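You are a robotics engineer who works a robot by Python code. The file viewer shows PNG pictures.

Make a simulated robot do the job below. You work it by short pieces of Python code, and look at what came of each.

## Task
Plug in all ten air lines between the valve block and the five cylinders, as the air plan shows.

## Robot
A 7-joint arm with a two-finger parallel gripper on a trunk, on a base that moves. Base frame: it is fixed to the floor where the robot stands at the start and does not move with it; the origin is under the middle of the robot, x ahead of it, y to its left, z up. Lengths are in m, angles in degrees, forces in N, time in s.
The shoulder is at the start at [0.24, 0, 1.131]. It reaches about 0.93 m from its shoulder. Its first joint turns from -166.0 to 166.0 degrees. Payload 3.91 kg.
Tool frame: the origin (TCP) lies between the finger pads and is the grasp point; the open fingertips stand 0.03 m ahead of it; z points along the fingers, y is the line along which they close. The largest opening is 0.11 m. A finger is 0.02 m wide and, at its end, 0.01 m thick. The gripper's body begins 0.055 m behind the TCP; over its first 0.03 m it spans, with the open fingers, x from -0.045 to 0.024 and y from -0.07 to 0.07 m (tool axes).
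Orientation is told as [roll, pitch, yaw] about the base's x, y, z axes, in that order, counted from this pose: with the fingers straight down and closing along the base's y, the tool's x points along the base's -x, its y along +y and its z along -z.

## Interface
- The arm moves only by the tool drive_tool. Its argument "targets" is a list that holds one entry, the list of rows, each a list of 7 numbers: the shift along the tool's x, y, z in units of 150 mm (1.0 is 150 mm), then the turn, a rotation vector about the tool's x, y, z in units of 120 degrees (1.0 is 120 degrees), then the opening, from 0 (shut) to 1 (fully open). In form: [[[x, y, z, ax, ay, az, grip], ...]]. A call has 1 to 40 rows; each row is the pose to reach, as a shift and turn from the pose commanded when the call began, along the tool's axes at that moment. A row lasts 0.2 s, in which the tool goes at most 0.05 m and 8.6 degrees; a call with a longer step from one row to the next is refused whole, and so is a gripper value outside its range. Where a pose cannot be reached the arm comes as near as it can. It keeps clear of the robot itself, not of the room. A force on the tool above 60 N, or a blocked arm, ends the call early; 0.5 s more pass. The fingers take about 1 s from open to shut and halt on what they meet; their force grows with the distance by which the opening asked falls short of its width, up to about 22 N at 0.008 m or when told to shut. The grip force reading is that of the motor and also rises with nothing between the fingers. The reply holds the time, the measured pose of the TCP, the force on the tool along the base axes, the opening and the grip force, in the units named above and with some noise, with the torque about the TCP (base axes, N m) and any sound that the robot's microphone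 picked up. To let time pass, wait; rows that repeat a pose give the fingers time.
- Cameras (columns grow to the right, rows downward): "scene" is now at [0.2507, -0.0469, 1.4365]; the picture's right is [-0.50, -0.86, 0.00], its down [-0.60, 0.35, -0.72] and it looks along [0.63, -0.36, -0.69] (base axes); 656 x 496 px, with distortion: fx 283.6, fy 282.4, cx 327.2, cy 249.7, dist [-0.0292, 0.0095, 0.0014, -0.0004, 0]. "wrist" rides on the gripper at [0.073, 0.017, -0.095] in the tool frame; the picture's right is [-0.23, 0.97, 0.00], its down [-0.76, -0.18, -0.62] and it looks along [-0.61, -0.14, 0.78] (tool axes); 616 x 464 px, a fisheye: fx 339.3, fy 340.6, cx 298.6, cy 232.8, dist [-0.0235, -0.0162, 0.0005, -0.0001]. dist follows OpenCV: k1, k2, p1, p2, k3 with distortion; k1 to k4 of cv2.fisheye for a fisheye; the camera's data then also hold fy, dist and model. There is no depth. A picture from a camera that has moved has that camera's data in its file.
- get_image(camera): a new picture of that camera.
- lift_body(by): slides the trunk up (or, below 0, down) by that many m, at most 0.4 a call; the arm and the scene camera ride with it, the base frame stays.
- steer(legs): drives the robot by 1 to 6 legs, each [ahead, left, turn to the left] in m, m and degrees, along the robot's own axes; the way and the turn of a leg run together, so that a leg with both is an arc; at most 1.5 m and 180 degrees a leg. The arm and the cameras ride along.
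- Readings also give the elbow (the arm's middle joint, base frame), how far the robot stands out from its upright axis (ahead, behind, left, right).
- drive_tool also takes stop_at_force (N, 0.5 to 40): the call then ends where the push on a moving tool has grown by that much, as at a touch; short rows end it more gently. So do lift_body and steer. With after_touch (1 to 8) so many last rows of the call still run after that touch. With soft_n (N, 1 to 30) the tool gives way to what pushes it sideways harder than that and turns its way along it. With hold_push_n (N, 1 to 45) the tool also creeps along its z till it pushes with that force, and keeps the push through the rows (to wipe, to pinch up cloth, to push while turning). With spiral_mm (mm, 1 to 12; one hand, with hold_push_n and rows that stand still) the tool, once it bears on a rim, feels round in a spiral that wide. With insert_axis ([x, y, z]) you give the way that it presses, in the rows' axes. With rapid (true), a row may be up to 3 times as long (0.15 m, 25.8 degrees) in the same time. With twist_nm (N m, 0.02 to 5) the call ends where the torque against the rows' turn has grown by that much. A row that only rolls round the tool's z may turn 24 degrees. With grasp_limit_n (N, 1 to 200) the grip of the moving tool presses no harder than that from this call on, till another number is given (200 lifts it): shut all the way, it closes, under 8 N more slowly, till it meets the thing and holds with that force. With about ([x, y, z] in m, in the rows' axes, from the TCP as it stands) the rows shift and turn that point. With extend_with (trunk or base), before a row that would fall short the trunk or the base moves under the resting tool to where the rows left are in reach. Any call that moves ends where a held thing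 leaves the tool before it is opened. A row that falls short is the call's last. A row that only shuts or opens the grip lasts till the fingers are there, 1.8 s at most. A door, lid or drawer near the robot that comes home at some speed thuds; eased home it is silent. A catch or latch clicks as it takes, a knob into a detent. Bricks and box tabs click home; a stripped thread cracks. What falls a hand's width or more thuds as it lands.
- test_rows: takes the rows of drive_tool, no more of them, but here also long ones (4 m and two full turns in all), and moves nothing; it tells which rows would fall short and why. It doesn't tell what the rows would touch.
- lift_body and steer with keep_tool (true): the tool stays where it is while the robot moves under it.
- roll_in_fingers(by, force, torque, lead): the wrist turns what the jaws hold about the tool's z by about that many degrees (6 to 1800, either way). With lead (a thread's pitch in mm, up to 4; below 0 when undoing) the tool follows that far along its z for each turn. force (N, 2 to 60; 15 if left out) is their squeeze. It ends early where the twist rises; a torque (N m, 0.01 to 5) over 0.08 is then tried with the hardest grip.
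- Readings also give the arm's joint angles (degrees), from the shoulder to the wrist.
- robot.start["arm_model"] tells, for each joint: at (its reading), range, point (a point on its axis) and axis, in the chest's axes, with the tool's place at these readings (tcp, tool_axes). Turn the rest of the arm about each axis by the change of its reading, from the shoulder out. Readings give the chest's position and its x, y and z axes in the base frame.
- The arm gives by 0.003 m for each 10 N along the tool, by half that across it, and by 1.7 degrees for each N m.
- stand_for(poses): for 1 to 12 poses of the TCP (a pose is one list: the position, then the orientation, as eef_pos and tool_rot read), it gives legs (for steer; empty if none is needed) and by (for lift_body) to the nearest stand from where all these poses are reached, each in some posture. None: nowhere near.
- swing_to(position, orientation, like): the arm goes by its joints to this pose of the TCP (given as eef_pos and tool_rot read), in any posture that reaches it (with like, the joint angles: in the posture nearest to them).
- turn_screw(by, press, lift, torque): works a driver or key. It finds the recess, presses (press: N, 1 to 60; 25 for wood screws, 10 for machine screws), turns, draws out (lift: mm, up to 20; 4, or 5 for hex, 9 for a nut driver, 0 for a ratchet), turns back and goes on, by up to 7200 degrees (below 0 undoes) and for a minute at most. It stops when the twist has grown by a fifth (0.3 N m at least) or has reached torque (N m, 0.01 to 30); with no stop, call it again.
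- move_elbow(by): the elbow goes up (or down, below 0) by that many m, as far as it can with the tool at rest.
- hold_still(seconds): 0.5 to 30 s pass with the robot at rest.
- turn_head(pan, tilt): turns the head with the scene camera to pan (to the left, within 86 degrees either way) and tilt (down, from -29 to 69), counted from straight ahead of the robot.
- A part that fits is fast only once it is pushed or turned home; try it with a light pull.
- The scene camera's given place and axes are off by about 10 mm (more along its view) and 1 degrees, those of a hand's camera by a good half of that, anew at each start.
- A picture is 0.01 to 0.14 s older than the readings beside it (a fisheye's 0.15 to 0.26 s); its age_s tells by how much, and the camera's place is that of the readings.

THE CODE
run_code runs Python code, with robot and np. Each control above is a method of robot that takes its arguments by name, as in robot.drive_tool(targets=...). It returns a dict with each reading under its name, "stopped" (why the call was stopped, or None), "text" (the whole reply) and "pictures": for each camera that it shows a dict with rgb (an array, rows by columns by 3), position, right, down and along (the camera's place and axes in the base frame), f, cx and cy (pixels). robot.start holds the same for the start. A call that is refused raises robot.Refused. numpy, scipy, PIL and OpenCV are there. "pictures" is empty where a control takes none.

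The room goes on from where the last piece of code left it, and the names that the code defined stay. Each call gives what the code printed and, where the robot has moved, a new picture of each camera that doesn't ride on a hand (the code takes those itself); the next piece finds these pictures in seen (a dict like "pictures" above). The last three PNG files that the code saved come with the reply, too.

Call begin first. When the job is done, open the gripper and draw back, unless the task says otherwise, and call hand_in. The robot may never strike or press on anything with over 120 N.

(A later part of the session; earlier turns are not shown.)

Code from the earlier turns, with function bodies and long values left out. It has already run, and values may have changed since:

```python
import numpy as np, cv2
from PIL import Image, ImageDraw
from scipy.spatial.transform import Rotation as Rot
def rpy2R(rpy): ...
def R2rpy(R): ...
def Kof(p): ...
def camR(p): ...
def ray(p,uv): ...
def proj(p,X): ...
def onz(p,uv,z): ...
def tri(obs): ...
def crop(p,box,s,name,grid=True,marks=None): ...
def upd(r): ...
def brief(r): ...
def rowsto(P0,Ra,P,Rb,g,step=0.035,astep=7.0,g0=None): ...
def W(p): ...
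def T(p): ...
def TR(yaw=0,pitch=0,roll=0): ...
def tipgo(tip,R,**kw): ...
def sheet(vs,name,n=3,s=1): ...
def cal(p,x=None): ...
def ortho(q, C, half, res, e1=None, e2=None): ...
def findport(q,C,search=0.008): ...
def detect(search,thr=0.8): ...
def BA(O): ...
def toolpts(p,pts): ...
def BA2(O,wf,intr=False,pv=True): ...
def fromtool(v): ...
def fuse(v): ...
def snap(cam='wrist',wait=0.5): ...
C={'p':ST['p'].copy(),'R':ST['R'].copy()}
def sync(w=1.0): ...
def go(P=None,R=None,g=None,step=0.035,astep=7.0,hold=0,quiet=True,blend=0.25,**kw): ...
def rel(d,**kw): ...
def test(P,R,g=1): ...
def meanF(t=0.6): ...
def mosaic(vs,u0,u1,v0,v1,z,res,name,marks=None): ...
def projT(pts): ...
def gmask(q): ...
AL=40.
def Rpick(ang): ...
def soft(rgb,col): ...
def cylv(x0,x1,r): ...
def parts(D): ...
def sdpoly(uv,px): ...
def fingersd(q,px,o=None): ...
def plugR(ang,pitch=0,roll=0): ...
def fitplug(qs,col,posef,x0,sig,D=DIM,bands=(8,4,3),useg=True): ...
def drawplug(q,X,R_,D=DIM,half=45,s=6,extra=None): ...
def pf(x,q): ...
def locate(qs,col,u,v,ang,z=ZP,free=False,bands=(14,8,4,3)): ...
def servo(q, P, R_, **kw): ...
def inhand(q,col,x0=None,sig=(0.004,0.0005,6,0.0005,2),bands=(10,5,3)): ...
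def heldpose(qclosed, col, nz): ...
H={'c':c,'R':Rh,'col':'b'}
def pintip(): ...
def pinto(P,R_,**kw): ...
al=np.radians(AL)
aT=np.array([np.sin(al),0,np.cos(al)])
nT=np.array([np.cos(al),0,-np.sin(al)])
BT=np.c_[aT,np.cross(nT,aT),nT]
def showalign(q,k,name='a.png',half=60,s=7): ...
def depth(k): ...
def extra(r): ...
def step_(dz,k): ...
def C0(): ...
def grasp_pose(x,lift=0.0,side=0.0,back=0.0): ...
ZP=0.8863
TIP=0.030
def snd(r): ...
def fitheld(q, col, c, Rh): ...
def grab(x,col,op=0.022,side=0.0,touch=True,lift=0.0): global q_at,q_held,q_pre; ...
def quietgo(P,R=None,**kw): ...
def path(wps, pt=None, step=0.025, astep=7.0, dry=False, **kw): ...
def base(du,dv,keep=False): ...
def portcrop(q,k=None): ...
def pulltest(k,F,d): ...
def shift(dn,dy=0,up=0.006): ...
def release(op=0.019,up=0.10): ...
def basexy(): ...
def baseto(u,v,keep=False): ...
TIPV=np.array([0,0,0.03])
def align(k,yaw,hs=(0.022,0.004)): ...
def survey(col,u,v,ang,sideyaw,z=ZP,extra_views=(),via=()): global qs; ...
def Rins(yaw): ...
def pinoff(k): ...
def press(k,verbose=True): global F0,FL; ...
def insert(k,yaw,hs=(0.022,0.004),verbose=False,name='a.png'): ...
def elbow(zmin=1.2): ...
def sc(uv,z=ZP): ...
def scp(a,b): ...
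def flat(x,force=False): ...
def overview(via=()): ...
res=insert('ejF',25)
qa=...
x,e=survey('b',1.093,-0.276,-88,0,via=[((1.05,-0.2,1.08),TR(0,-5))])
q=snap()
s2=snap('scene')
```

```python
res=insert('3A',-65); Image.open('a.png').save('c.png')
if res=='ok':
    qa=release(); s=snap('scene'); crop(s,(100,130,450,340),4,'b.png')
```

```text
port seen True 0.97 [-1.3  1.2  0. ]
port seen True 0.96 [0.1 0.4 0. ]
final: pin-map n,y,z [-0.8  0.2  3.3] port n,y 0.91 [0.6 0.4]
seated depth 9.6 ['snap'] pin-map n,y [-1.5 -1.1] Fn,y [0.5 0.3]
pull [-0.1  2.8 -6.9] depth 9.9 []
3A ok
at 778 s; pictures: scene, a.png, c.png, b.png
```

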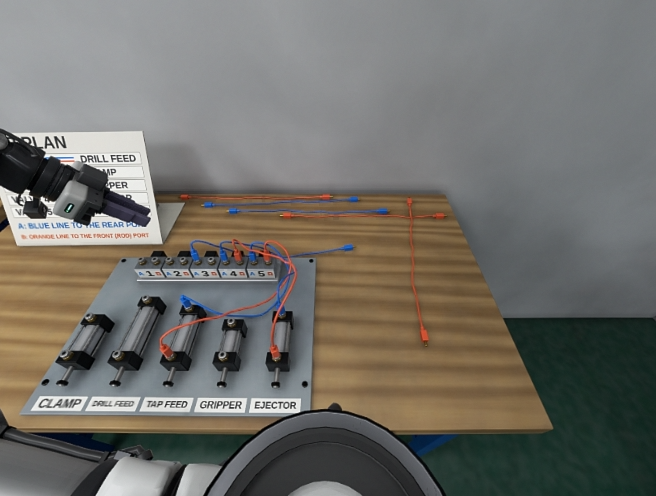

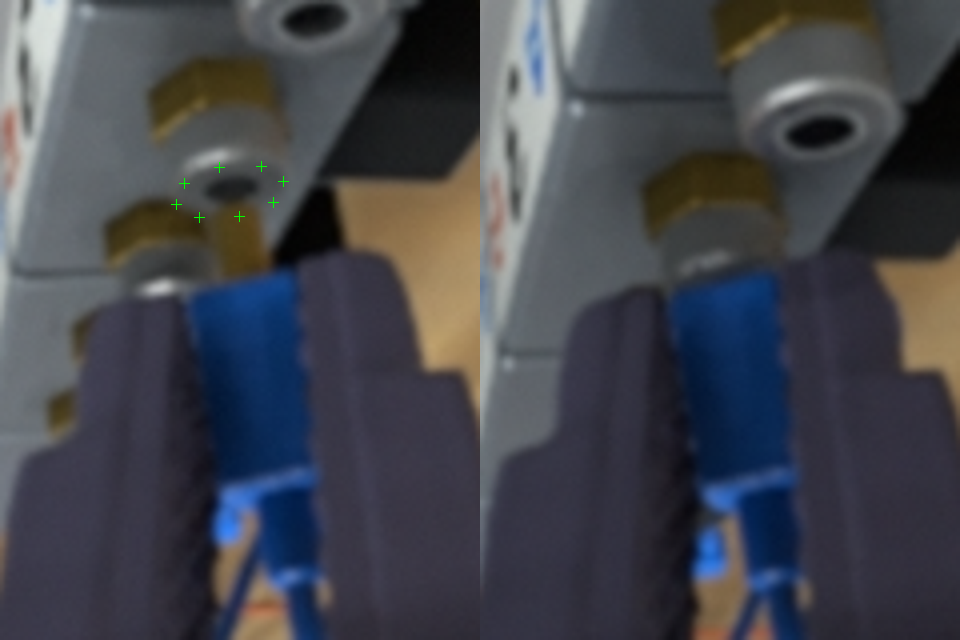

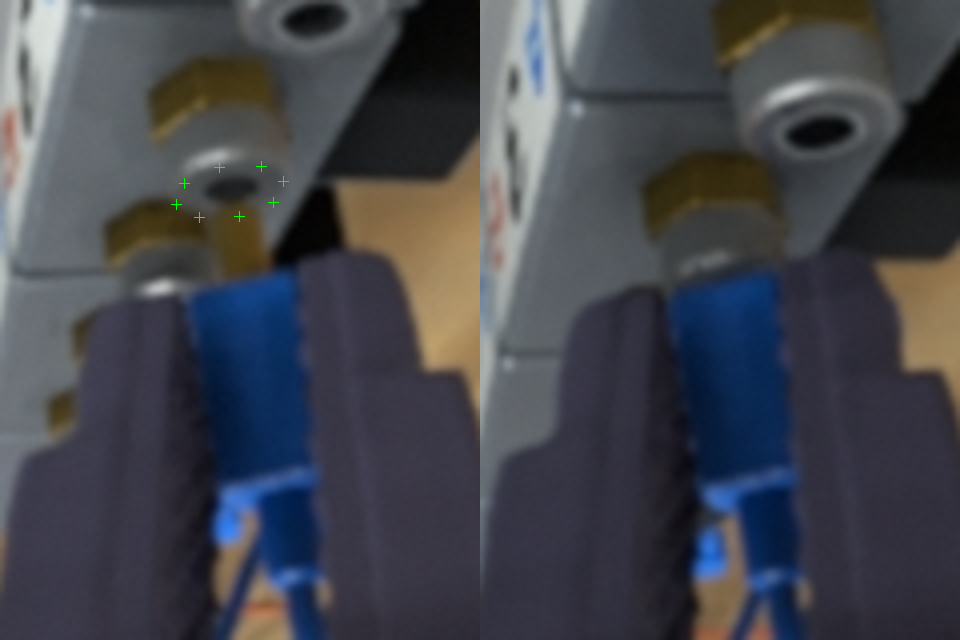

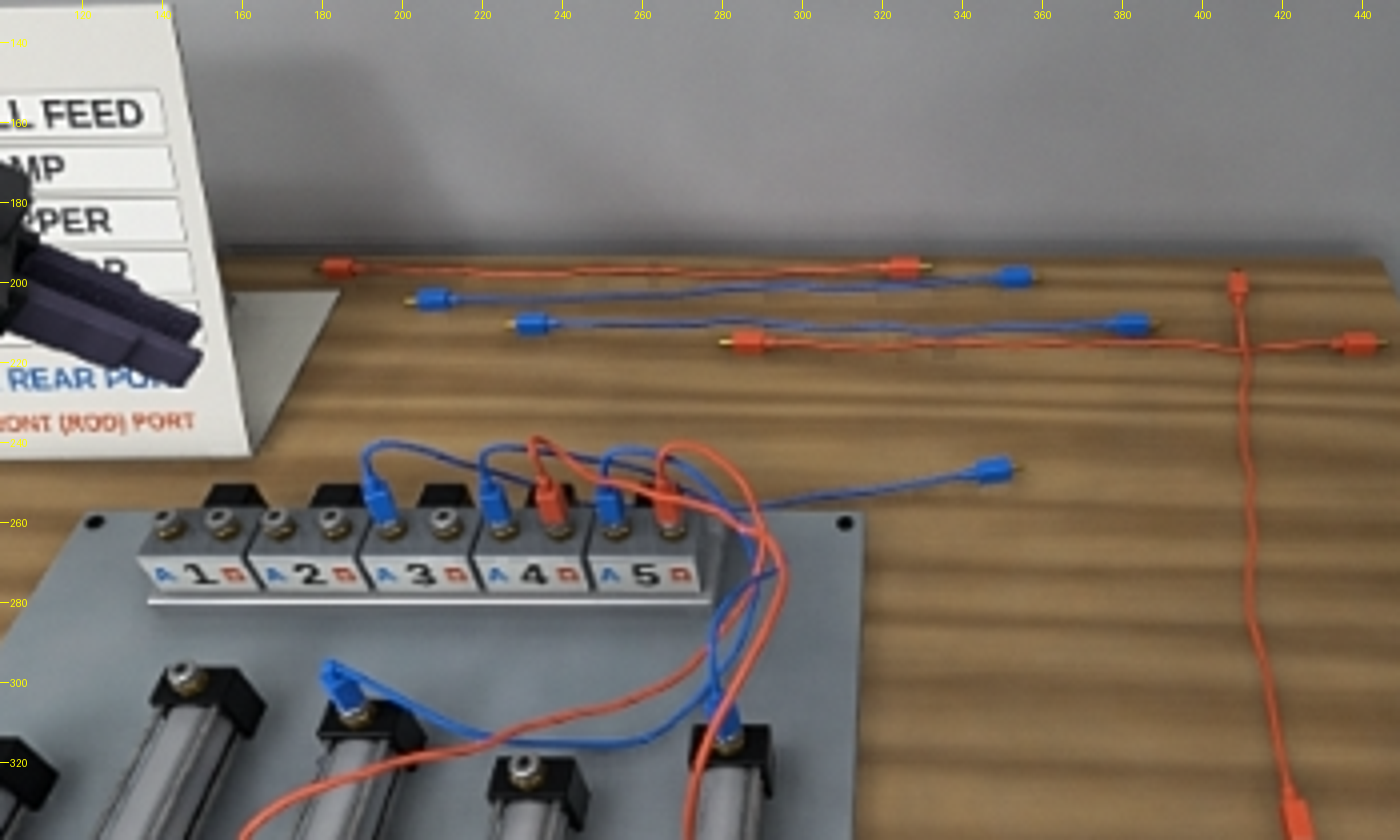

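```python
def setalpha(a):
    global AL,al,aT,nT,BT
    AL=float(a); al=np.radians(AL); aT=np.array([np.sin(al),0,np.cos(al)]); nT=np.array([np.cos(al),0,-np.sin(al)]); BT=np.c_[aT,np.cross(nT,aT),nT]
def C0(): return np.array([0,0,TIP])-aT*(0.01*np.sin(al)-0.0005-(AL-40)*0.0002)-nT*(0.01*np.cos(al)+0.001-0.0062)
setalpha(50)
u,v,ang=scp((348,247),(335,250)); print(u,v,ang)
x,e=survey('b',u,v,ang,15,via=[((0.98,0.25,1.16),TR(-30,-10)),((u,v,1.10),TR(0,0))])
elbow(1.24)
```

```text
1.0328759862698598 -0.0047413649338842855 -72.76780451326327
at [ 1.0312 -0.0061  0.9593] F [-0.9, 0.6, 0.2] q [-41.8, 104.9, 100.0, 101.5, -88.5, -73.1, -75.4] elbow [0.7534 0.2567 1.2567]
at [ 1.0344 -0.0076  0.9473] F [-0.1, 1.6, 0.3] q [-58.0, 88.7, 93.8, 97.2, -114.3, -54.2, -137.4] elbow [0.6894 0.3382 1.1514]
plug [  1.0326  -0.0062 -76.3193   0.886   -3.7506   8.5582] 0.161
elbow [0.6969 0.3201 1.2344] [-55.0, 103.6, 108.1, 97.1, -135.7, -41.5, -125.4]
at 791 s; pictures: scene, b.png
```

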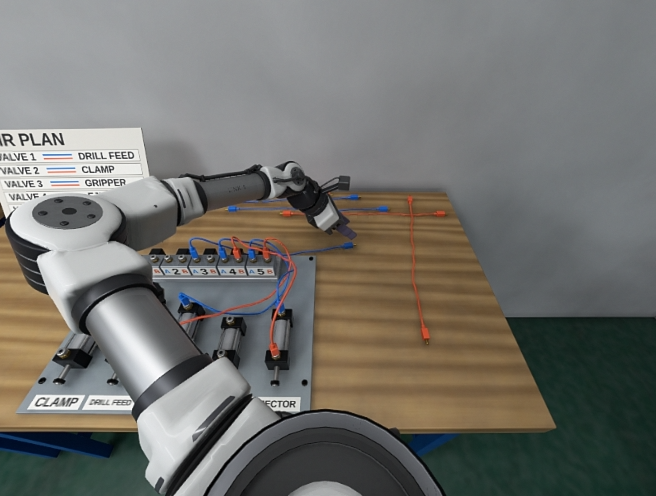

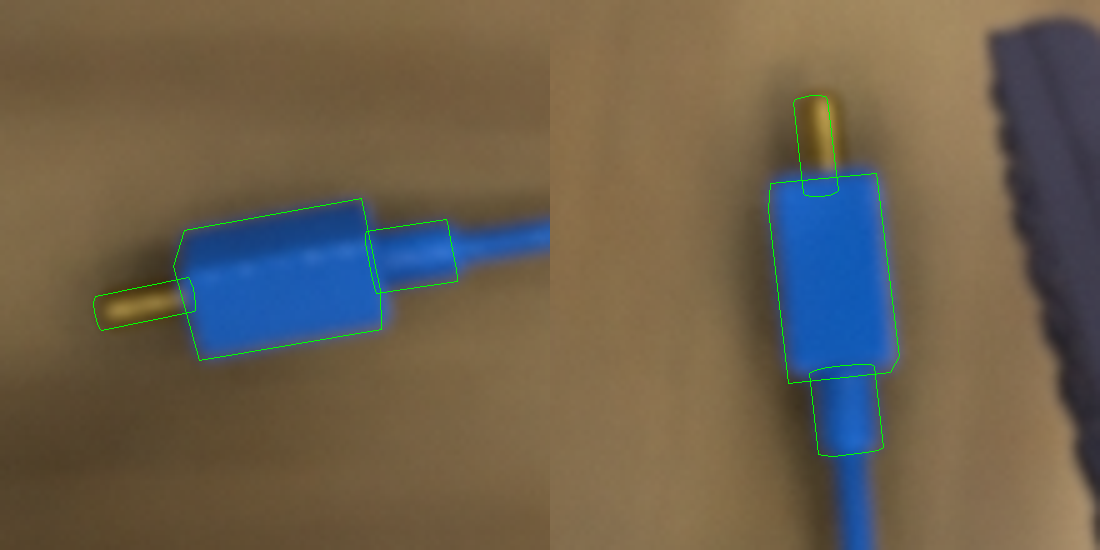

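```python
grab(flat(x),'b',op=0.024); Image.open('a.png').save('c.png')
path([((1.03,0.04,1.0),TR(100,25)),((1.02,0.15,1.14),TR(70,-10)),((0.98,0.27,1.23),TR(30,-35)),((0.93,0.28,1.24),Rins(15))],step=0.02)
s1=snap('scene')
baseto(0.0,0.12,True)
path([((0.80,0.27,1.20),Rins(15)),((0.745,0.24,1.08),Rins(15))],step=0.015)
elbow(1.2)
q=snap(); s2=snap('scene'); sheet([q],'a.png',1,2)
Image.fromarray(np.hstack([np.array(crop(s,(130,60,400,340),3.3,None)) for s in (s1,s2)])).save('b.png')
```

```text
refit [  1.032   -0.0053 -78.0556] 0.148 shift mm [-0.7  0.9]
touch True above planned mm -0.8
opening 0.012 held a,n mm 0.0 0.3 fit 1.9 0.241
at [0.9303 0.2792 1.2411] F [0.4, 0.3, -0.6] q [-92.0, 99.4, 53.6, 119.9, -80.8, -81.6, -46.3] elbow [0.484  0.3989 1.2431]
base [-0.0035  0.1206] -24.6 dt 5.7 tool [0.9054 0.273  1.2766] None  [-56.1, 106.9, 71.1, 83.6, -69.4, -74.6, -46.4]
at [0.7459 0.2409 1.0813] F [0.3, 0.5, -0.3] q [-78.9, 95.3, 76.3, 132.6, -56.3, -79.3, -71.9] elbow [0.3383 0.4659 1.2005]
at 818 s; pictures: scene, c.png, a.png, b.png
```

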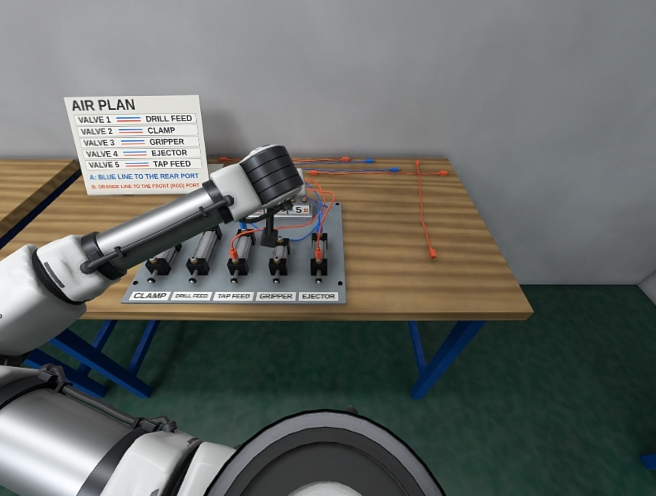

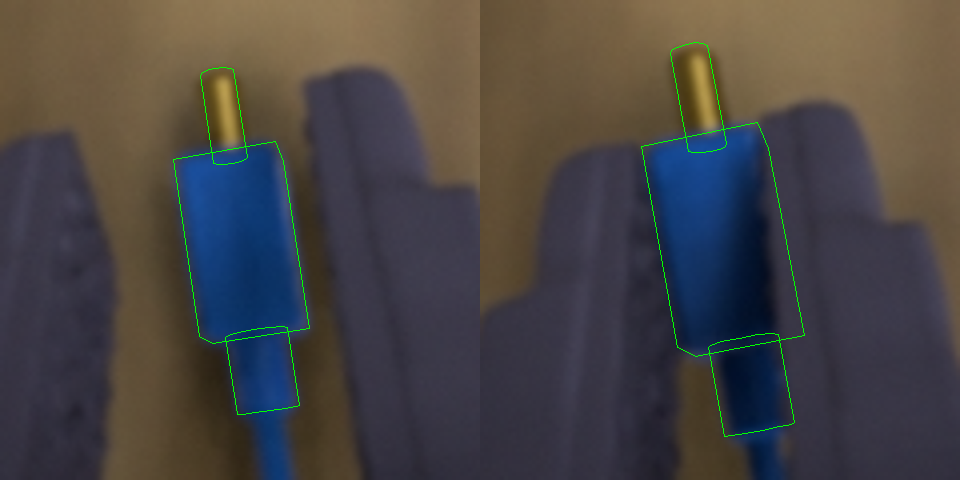

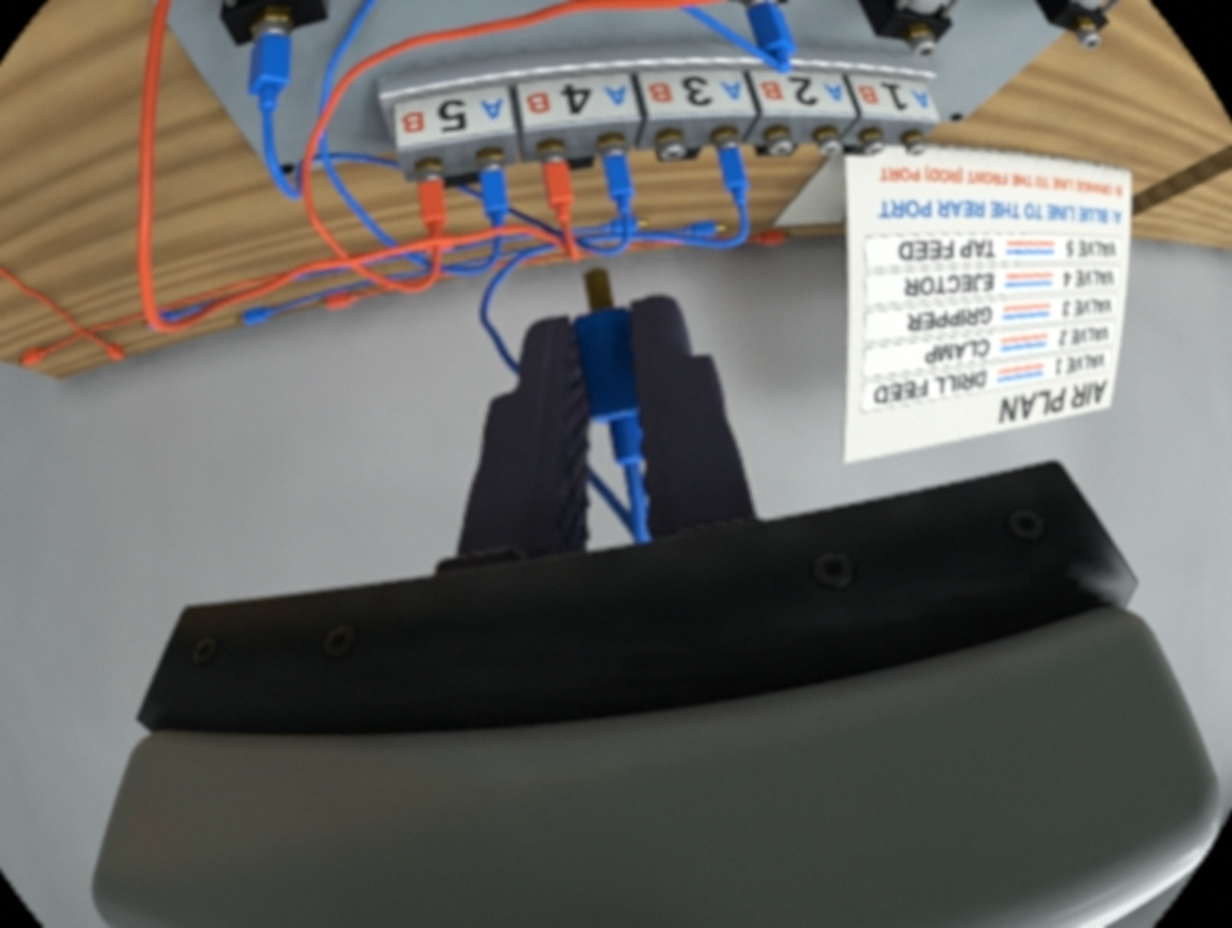

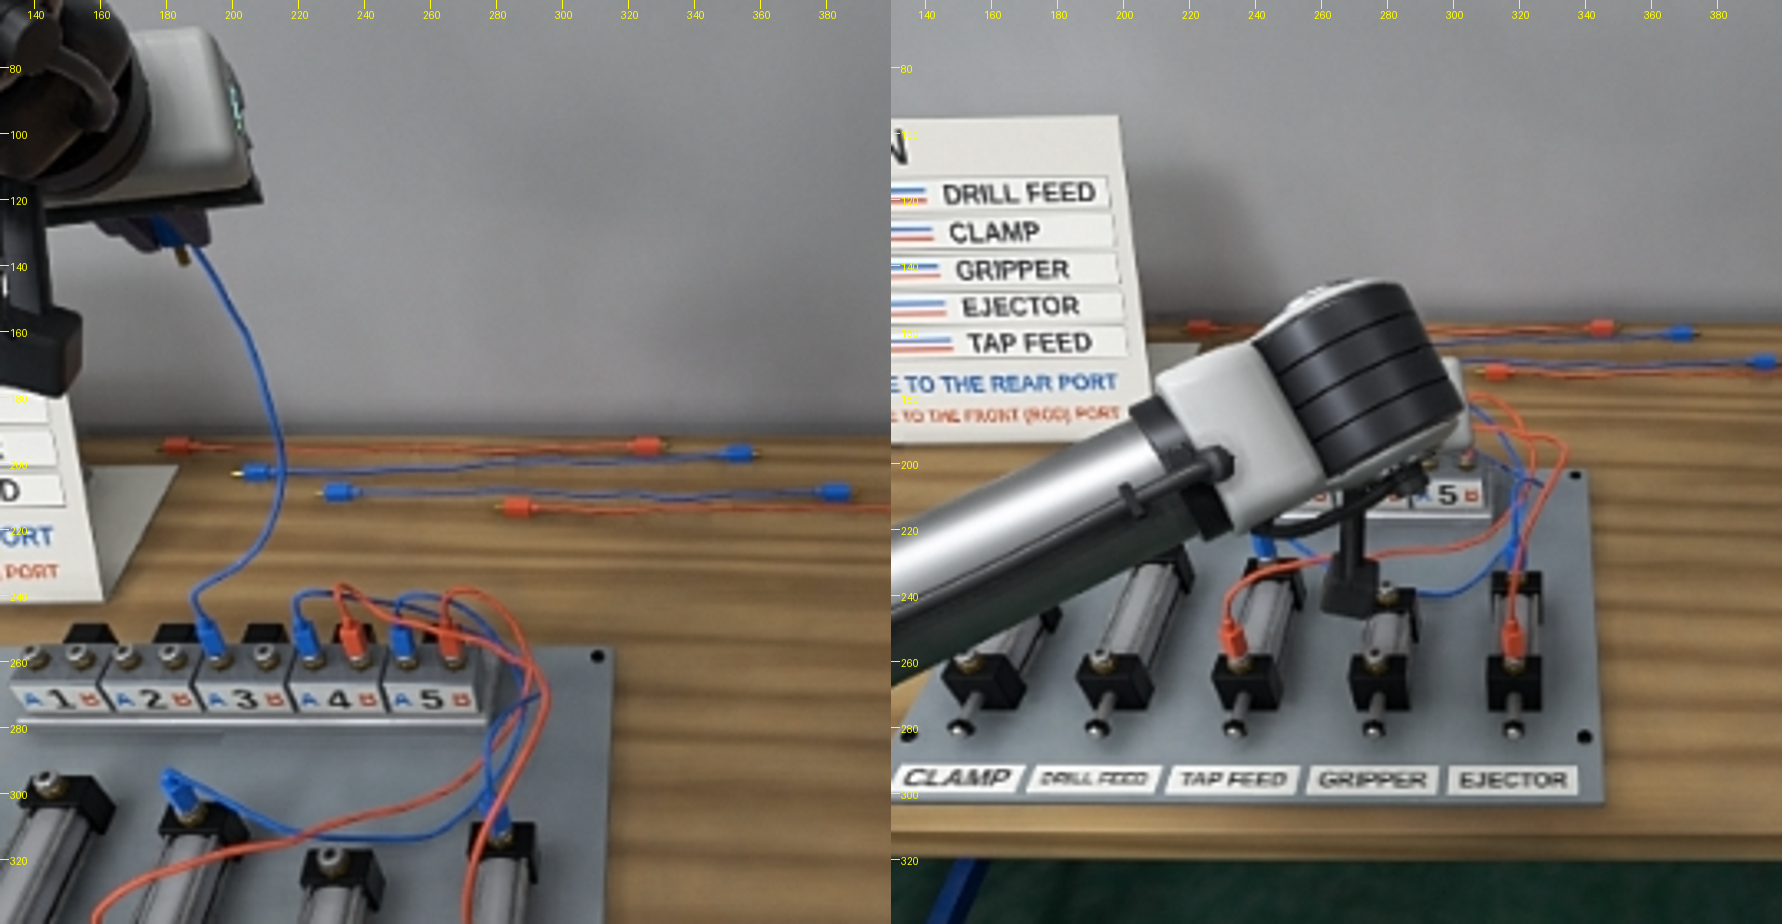

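```python
path([((0.74,0.245,1.02),Rins(0)),((0.74,0.245,0.975),Rins(0))],step=0.012)
q=snap(); sheet([q],'a.png',1,2)
```

```text
at [0.7415 0.2457 0.9771] F [-0.4, 0.0, -0.7] q [-87.8, 84.2, 90.7, 134.1, -45.8, -60.6, -55.7] elbow [0.2841 0.4795 1.125 ]
at 821 s; pictures: scene, a.png
```

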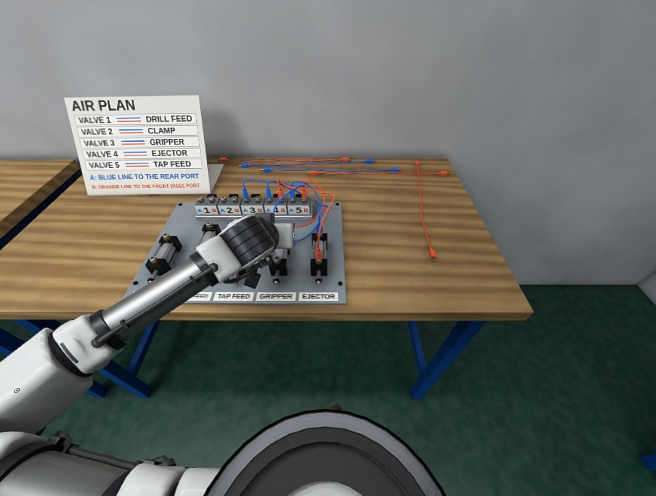

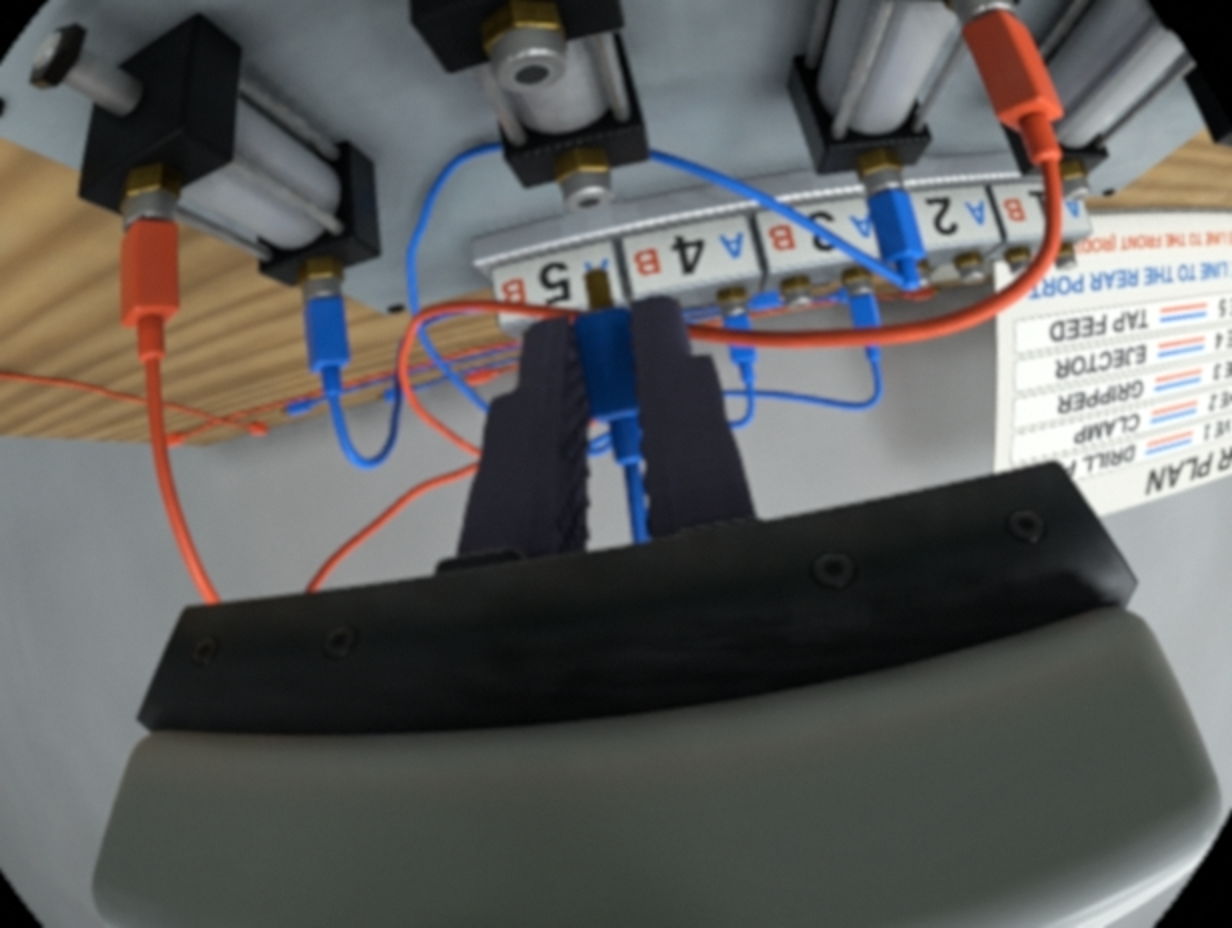

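```python
path([((0.742,0.245,0.952),Rins(0)),((0.768,0.245,0.952),Rins(0))],step=0.006)
q=snap(); sheet([q],'c.png',1,1.5)
res=insert('grR',0,hs=(0.007,0.004))
if res=='ok':
    qa=release(); sheet([qa],'b.png',1,1.5)
```

```text
at [0.7686 0.2433 0.9511] F [-0.4, -0.6, 0.1] q [-84.1, 82.2, 93.2, 129.1, -42.6, -59.1, -55.5] elbow [0.3097 0.4735 1.1067]
port seen True 0.92 [-0.1 -0.8  0. ]
port seen True 0.93 [-1.9  0.8  0. ]
final: pin-map n,y,z [-0.1  0.4  4.3] port n,y 0.9 [0.4 0.2]
seated depth 9.9 ['snap'] pin-map n,y [-0.7 -1.6] Fn,y [0.7 0.6]
pull [-3.3 -0.1 -4.8] depth 10.3 []
grR ok
at 851 s; pictures: scene, c.png, a.png, b.png
```

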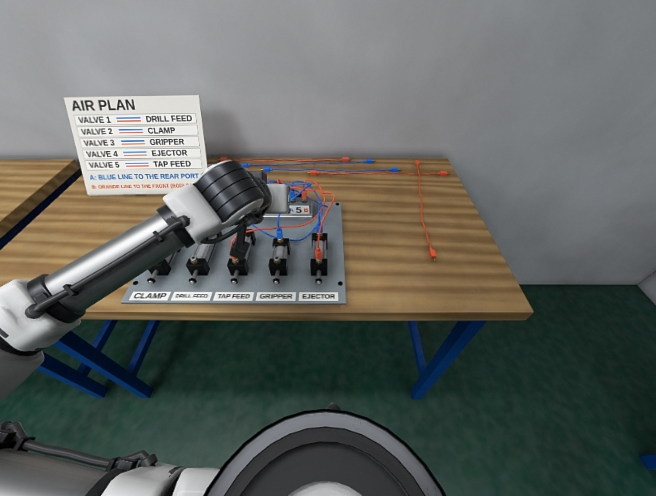

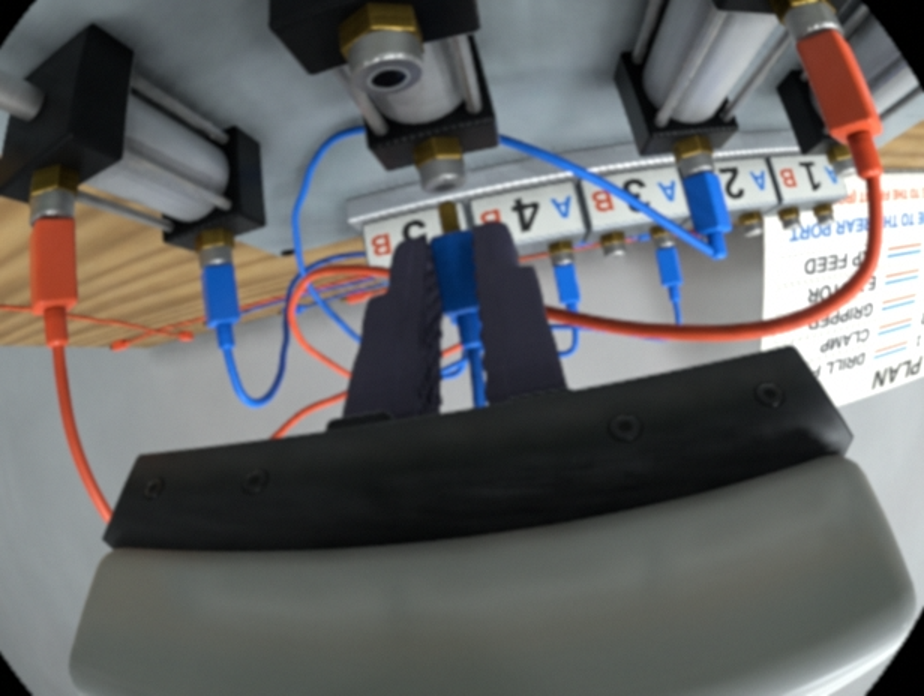

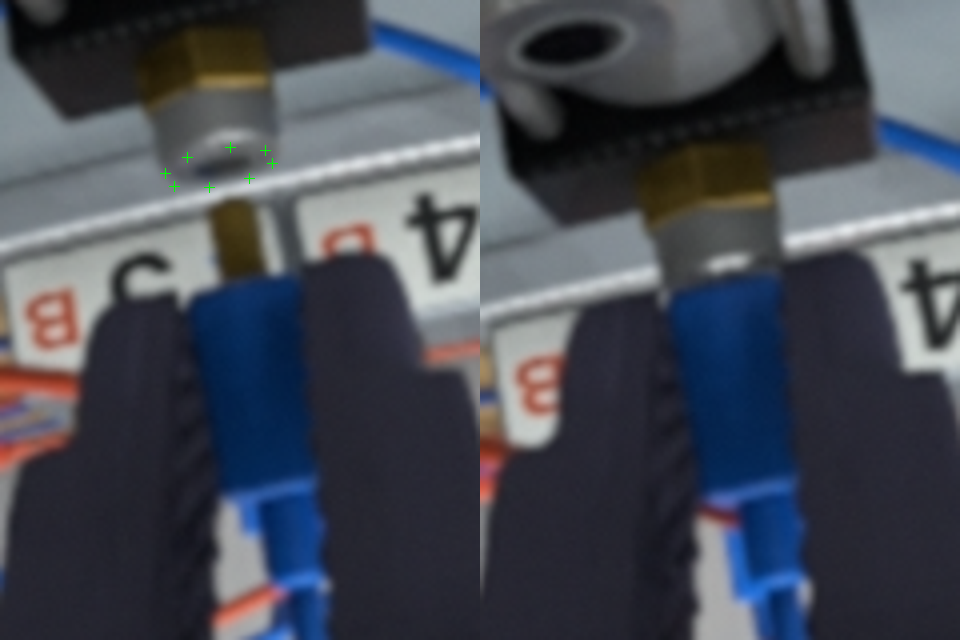

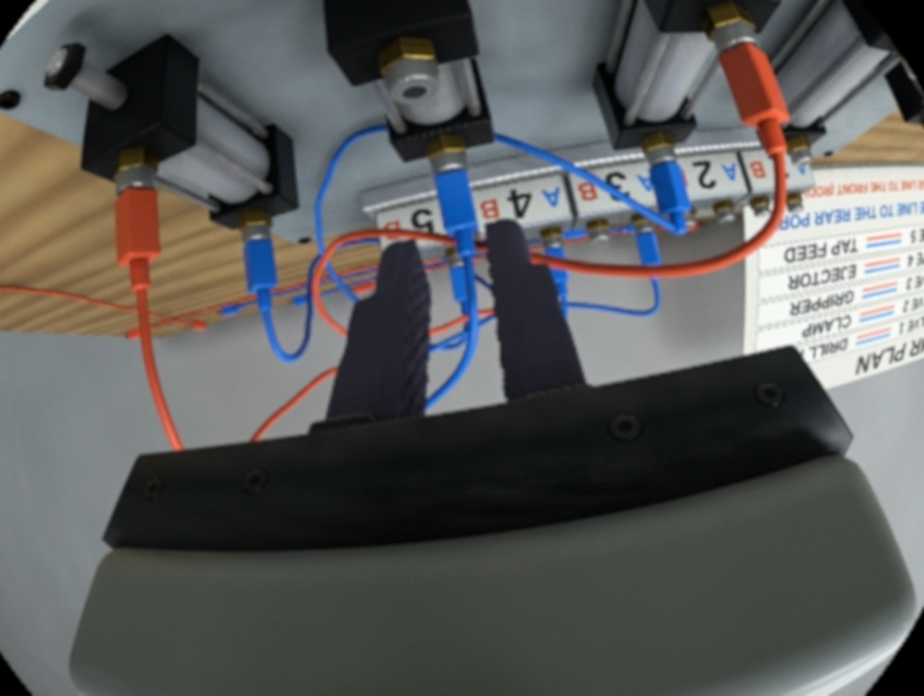

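```python
setalpha(40)
go(g=1)
path([((0.78,0.15,1.18),TR(0,-10))],pt=TIPV)
baseto(0.25,0.05)
path([((1.10,-0.15,1.08),TR(0,-15)),((1.175,-0.21,0.95),TR(0,-20))],pt=TIPV); qb=snap()
sheet([qb],'a.png',1,2)
mosaic([qb],1.12,1.32,-0.34,-0.08,0.885,0.0002,'b.png')
```

```text
at [0.7807 0.1516 1.1797] F [0.0, 0.3, 0.4] q [-52.0, 112.6, 74.8, 88.7, -106.4, -97.2, -41.4] elbow [0.4675 0.3611 1.3073]
base [0.245  0.0522] -24.7 dt 2.1 tool [1.0268 0.0794 1.2094] None  [-52.1, 112.6, 74.8, 88.9, -106.3, -97.1, -41.5]
at [ 1.175  -0.2086  0.9524] F [0.6, 0.7, 0.0] q [-5.6, 95.8, 98.5, 58.7, -83.0, -74.1, -55.3] elbow [0.8458 0.0524 1.1935]
at 861 s; pictures: scene, a.png, b.png
```

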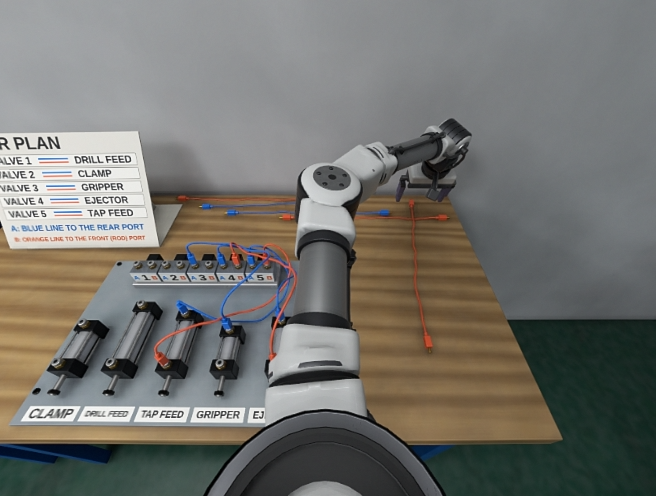

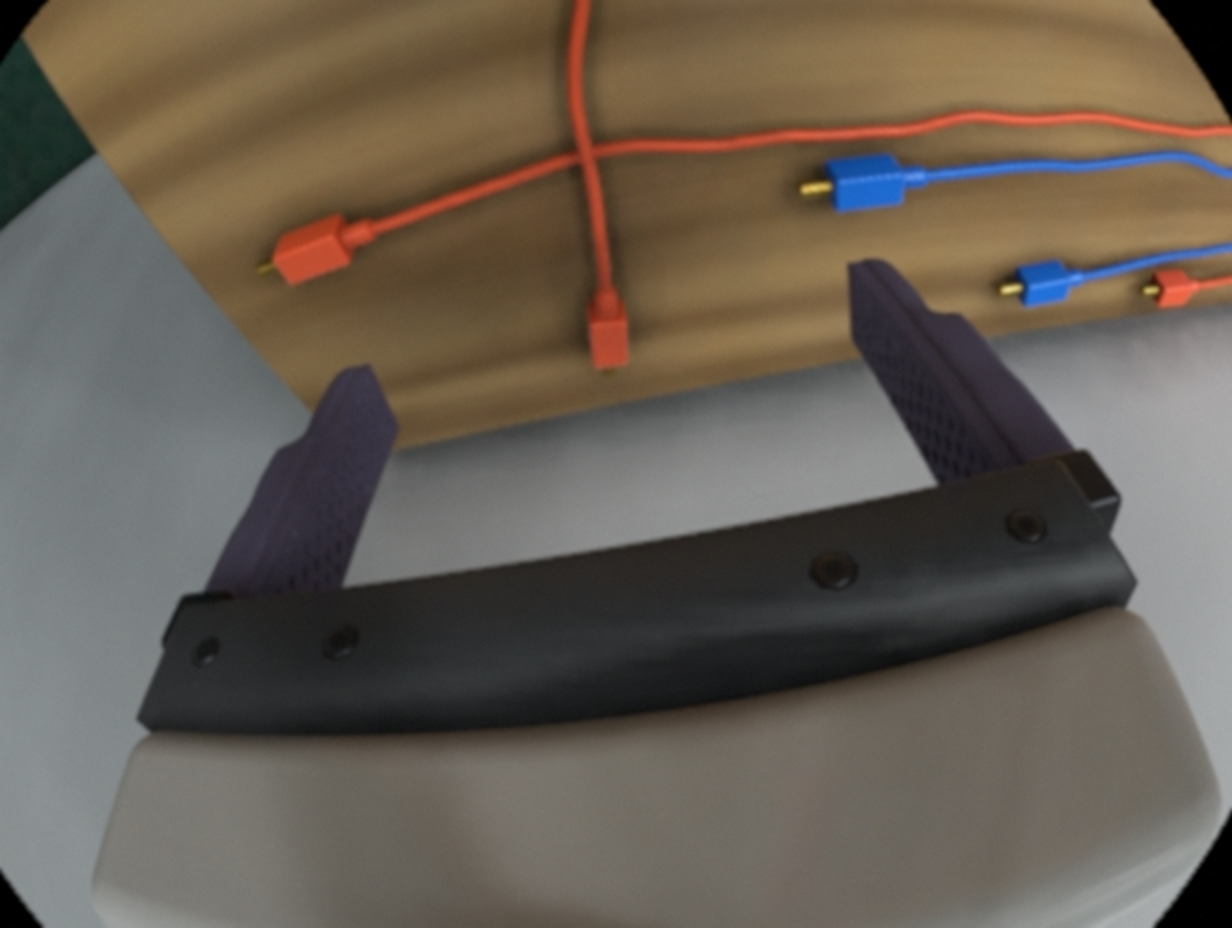

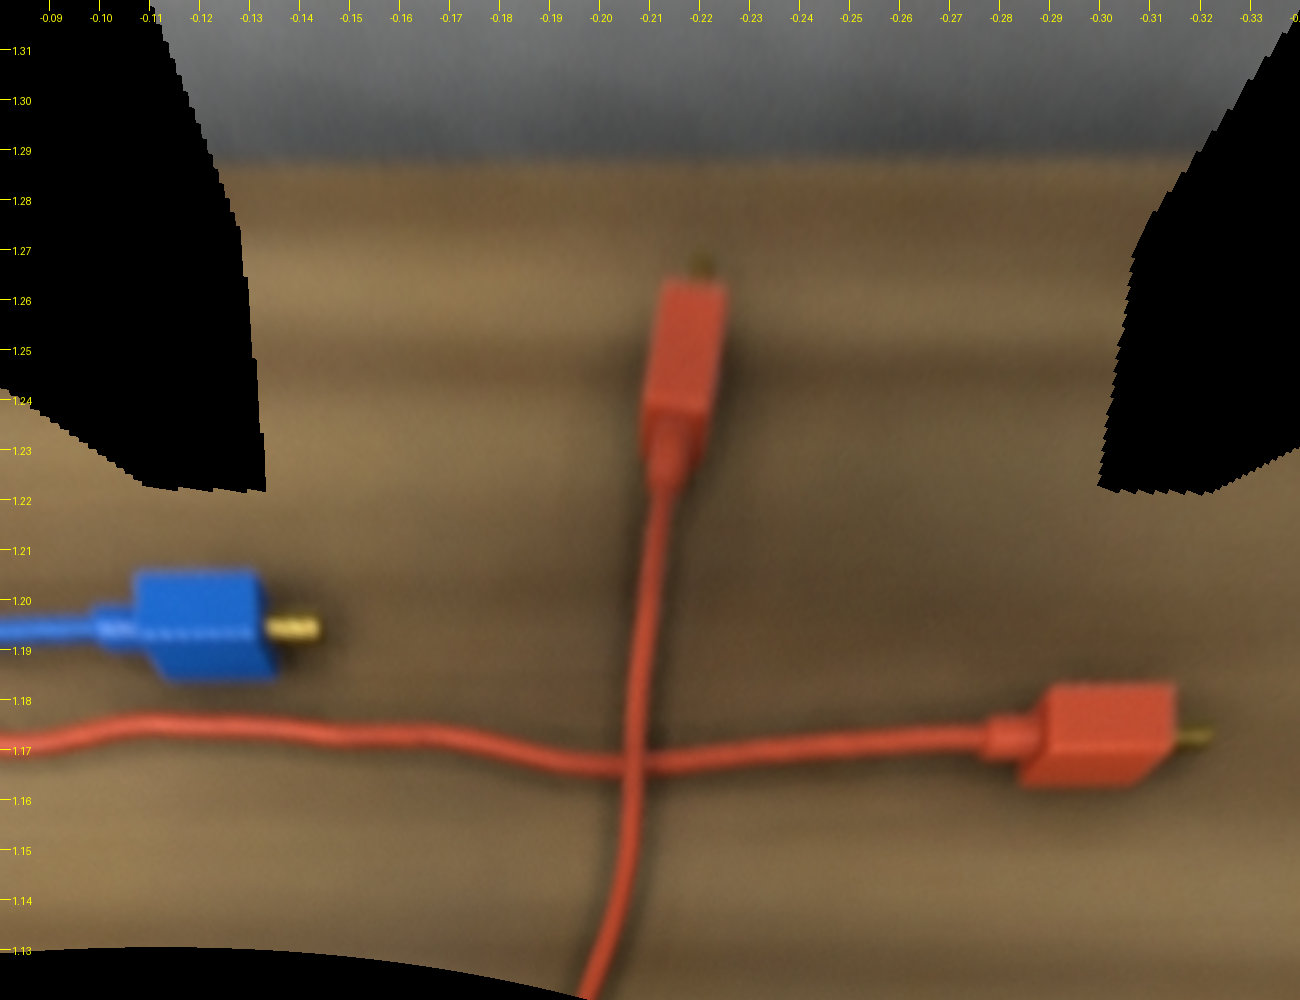

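```python
s=seen['scene']; print('wall',T(onz(s,(540,319),0)),T(onz(s,(630,319),0)), T(onz(robot.start['pictures']['scene'],(520,289),0)))
crop(s,(480,290,656,350),6,'c.png')
print(sc((428,341)))
x,e=survey('o',0.770,-0.160,180,-60,via=[((1.0,-0.18,1.05),TR(-20,0))])
if e<0.22 and abs(x[5])<12: grab(flat(x),'o',op=0.024)
```

```text
wall [ 1.2824 -1.1731  0.    ] [ 1.2803 -1.7023  0.    ] [ 1.2642 -1.2909  0.    ]
[ 0.7608 -0.1626  0.8863]
at [ 0.7684 -0.159   0.9615] F [-0.1, 0.8, -0.7] q [-39.6, 96.6, 86.6, 142.5, -86.2, -75.8, -44.3] elbow [0.7854 0.2524 1.1992]
at [ 0.7631 -0.1605  0.9482] F [0.0, -0.4, -0.7] q [-25.8, 89.9, 99.2, 102.0, -136.3, -94.5, -74.4] elbow [0.8273 0.1756 1.1584]
plug [  0.7708  -0.159  179.7034   0.8876   1.0529   3.8693] 0.138
refit [  0.7714  -0.1581 179.0729] 0.13 shift mm [0.6 1. ]
touch False above planned mm -2.8
opening 0.012 held a,n mm 0.1 2.7 fit -0.9 0.292
at 878 s; pictures: scene, c.png, b.png, a.png
```

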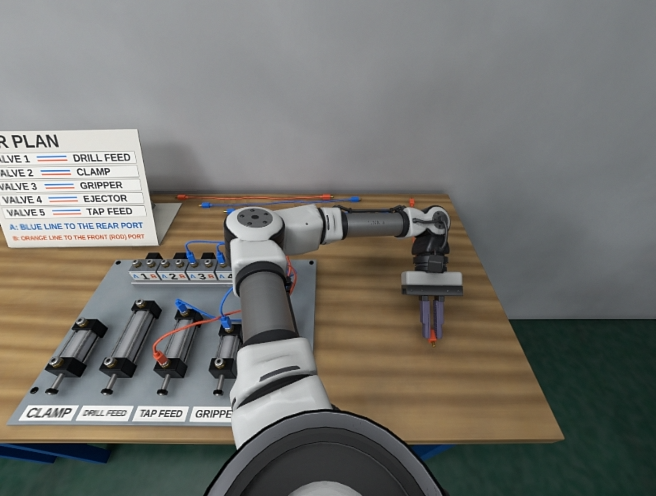

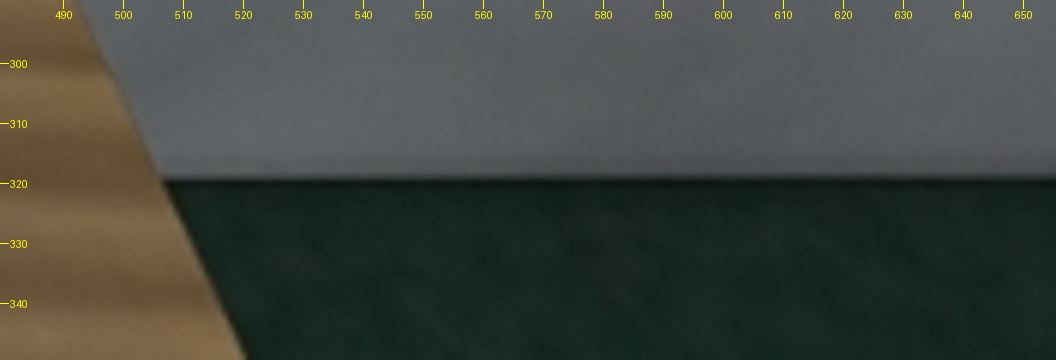

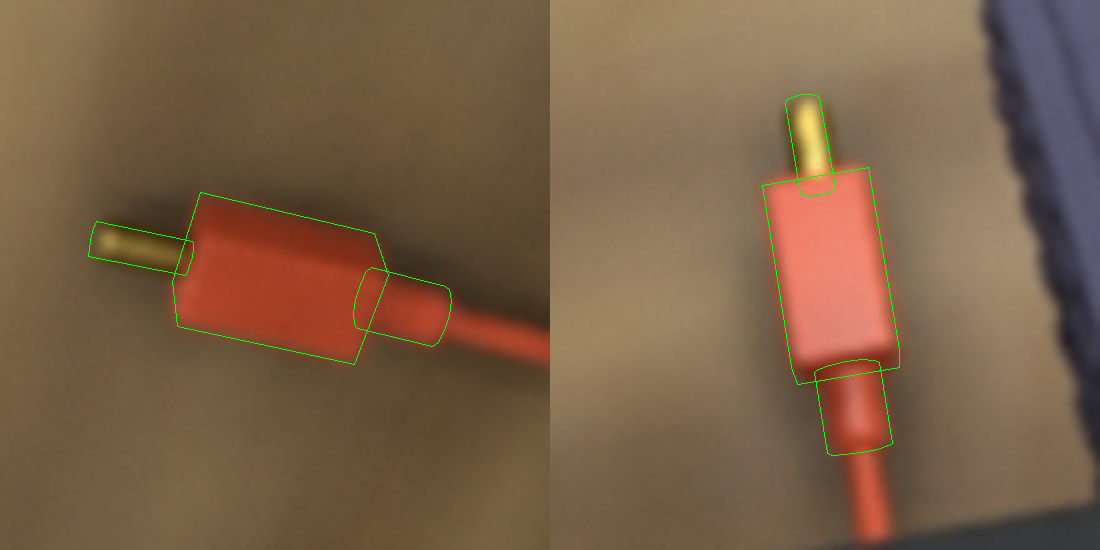

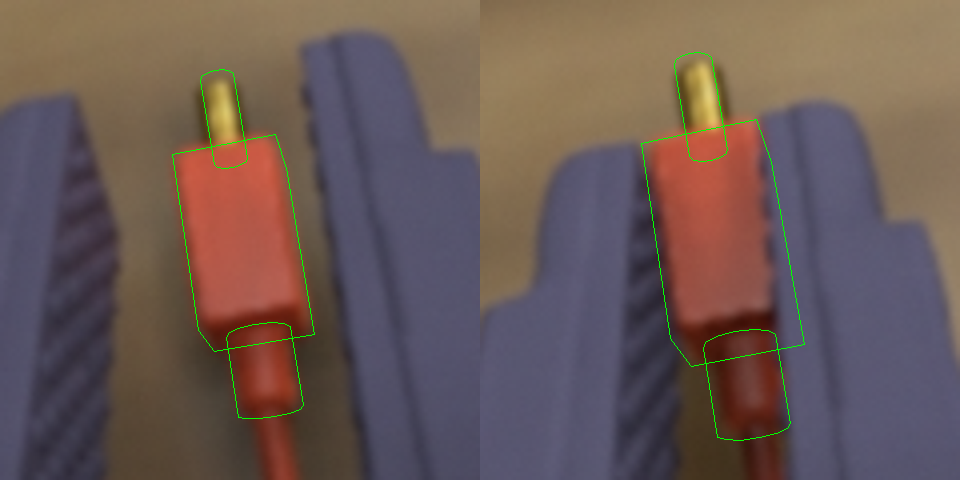

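```python
H['R']=BT@Rot.from_euler('y',4,degrees=True).as_matrix()
H['c'],ds,e=fitheld(q_held,'o',H['c']-nT*0.0013,H['R']); print(ds,e)
def flat(x,force=False):
    x=x.copy(); x[4]+=2
    if force or x[3]<ZP+0.0008 or (abs(x[4])<6 and x[3]<ZP+0.0022): x[4]=0; x[3]=ZP; x[5]=0
    if abs(x[5])<8: x[5]=0
    return x
path([((0.79,-0.16,0.98),C['R']),((0.90,-0.17,1.10),TR(0,5)),((1.04,-0.19,1.22),TR(0,-30)),((1.16,-0.2,1.335),TR(0,-50))],step=0.02)
path([((1.12,-0.08,1.335),TR(0,-50)),((1.115,0.02,1.32),TR(0,-50))],step=0.012)
s1=snap('scene',wait=4)
path([((1.10,0.06,1.26),TR(-10,-48)),((1.06,0.14,1.20),Rins(-25)),((1.0,0.24,1.14),Rins(-25))],step=0.015)
elbow(1.25)
path([((0.93,0.32,1.09),Rins(-10)),((0.90,0.3286,1.04),Rins(0))],step=0.015)
elbow(1.25)
q=snap(); s2=snap('scene'); sheet([q],'a.png',1,1.5)
Image.fromarray(np.hstack([np.array(crop(s,(130,60,400,340),3.3,None)) for s in (s1,s2)])).save('b.png')
```

```text
0.0006121523530754028 0.2496281819638579
at [ 1.1601 -0.199   1.3338] F [-0.1, -0.1, -0.3] q [-8.0, 114.0, 66.9, 63.7, -60.1, -91.9, -51.2] elbow [0.8127 0.0658 1.3163]
at [1.1141 0.0213 1.3187] F [0.0, 0.1, -0.6] q [-40.9, 104.4, 52.3, 91.6, -66.4, -94.8, -46.0] elbow [0.7668 0.256  1.2667]
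at [1.0008 0.2403 1.1392] F [-0.5, 0.0, -0.7] q [-72.0, 77.1, 47.9, 104.6, -85.2, -97.4, -0.6] elbow [0.6219 0.3786 1.1009]
elbow [0.607  0.3909 1.1192] [-74.7, 80.9, 51.5, 104.2, -89.0, -93.3, -0.9] 
at [0.8991 0.3285 1.0394] F [0.2, 0.4, -0.4] q [-96.3, 66.2, 58.6, 124.0, -74.3, -93.9, -14.9] elbow [0.4811 0.3892 1.0289]
elbow [0.4054 0.3905 1.2379] [-109.1, 102.2, 81.0, 123.8, -94.6, -56.2, -18.7]
at 905 s; pictures: scene, a.png, b.png
```

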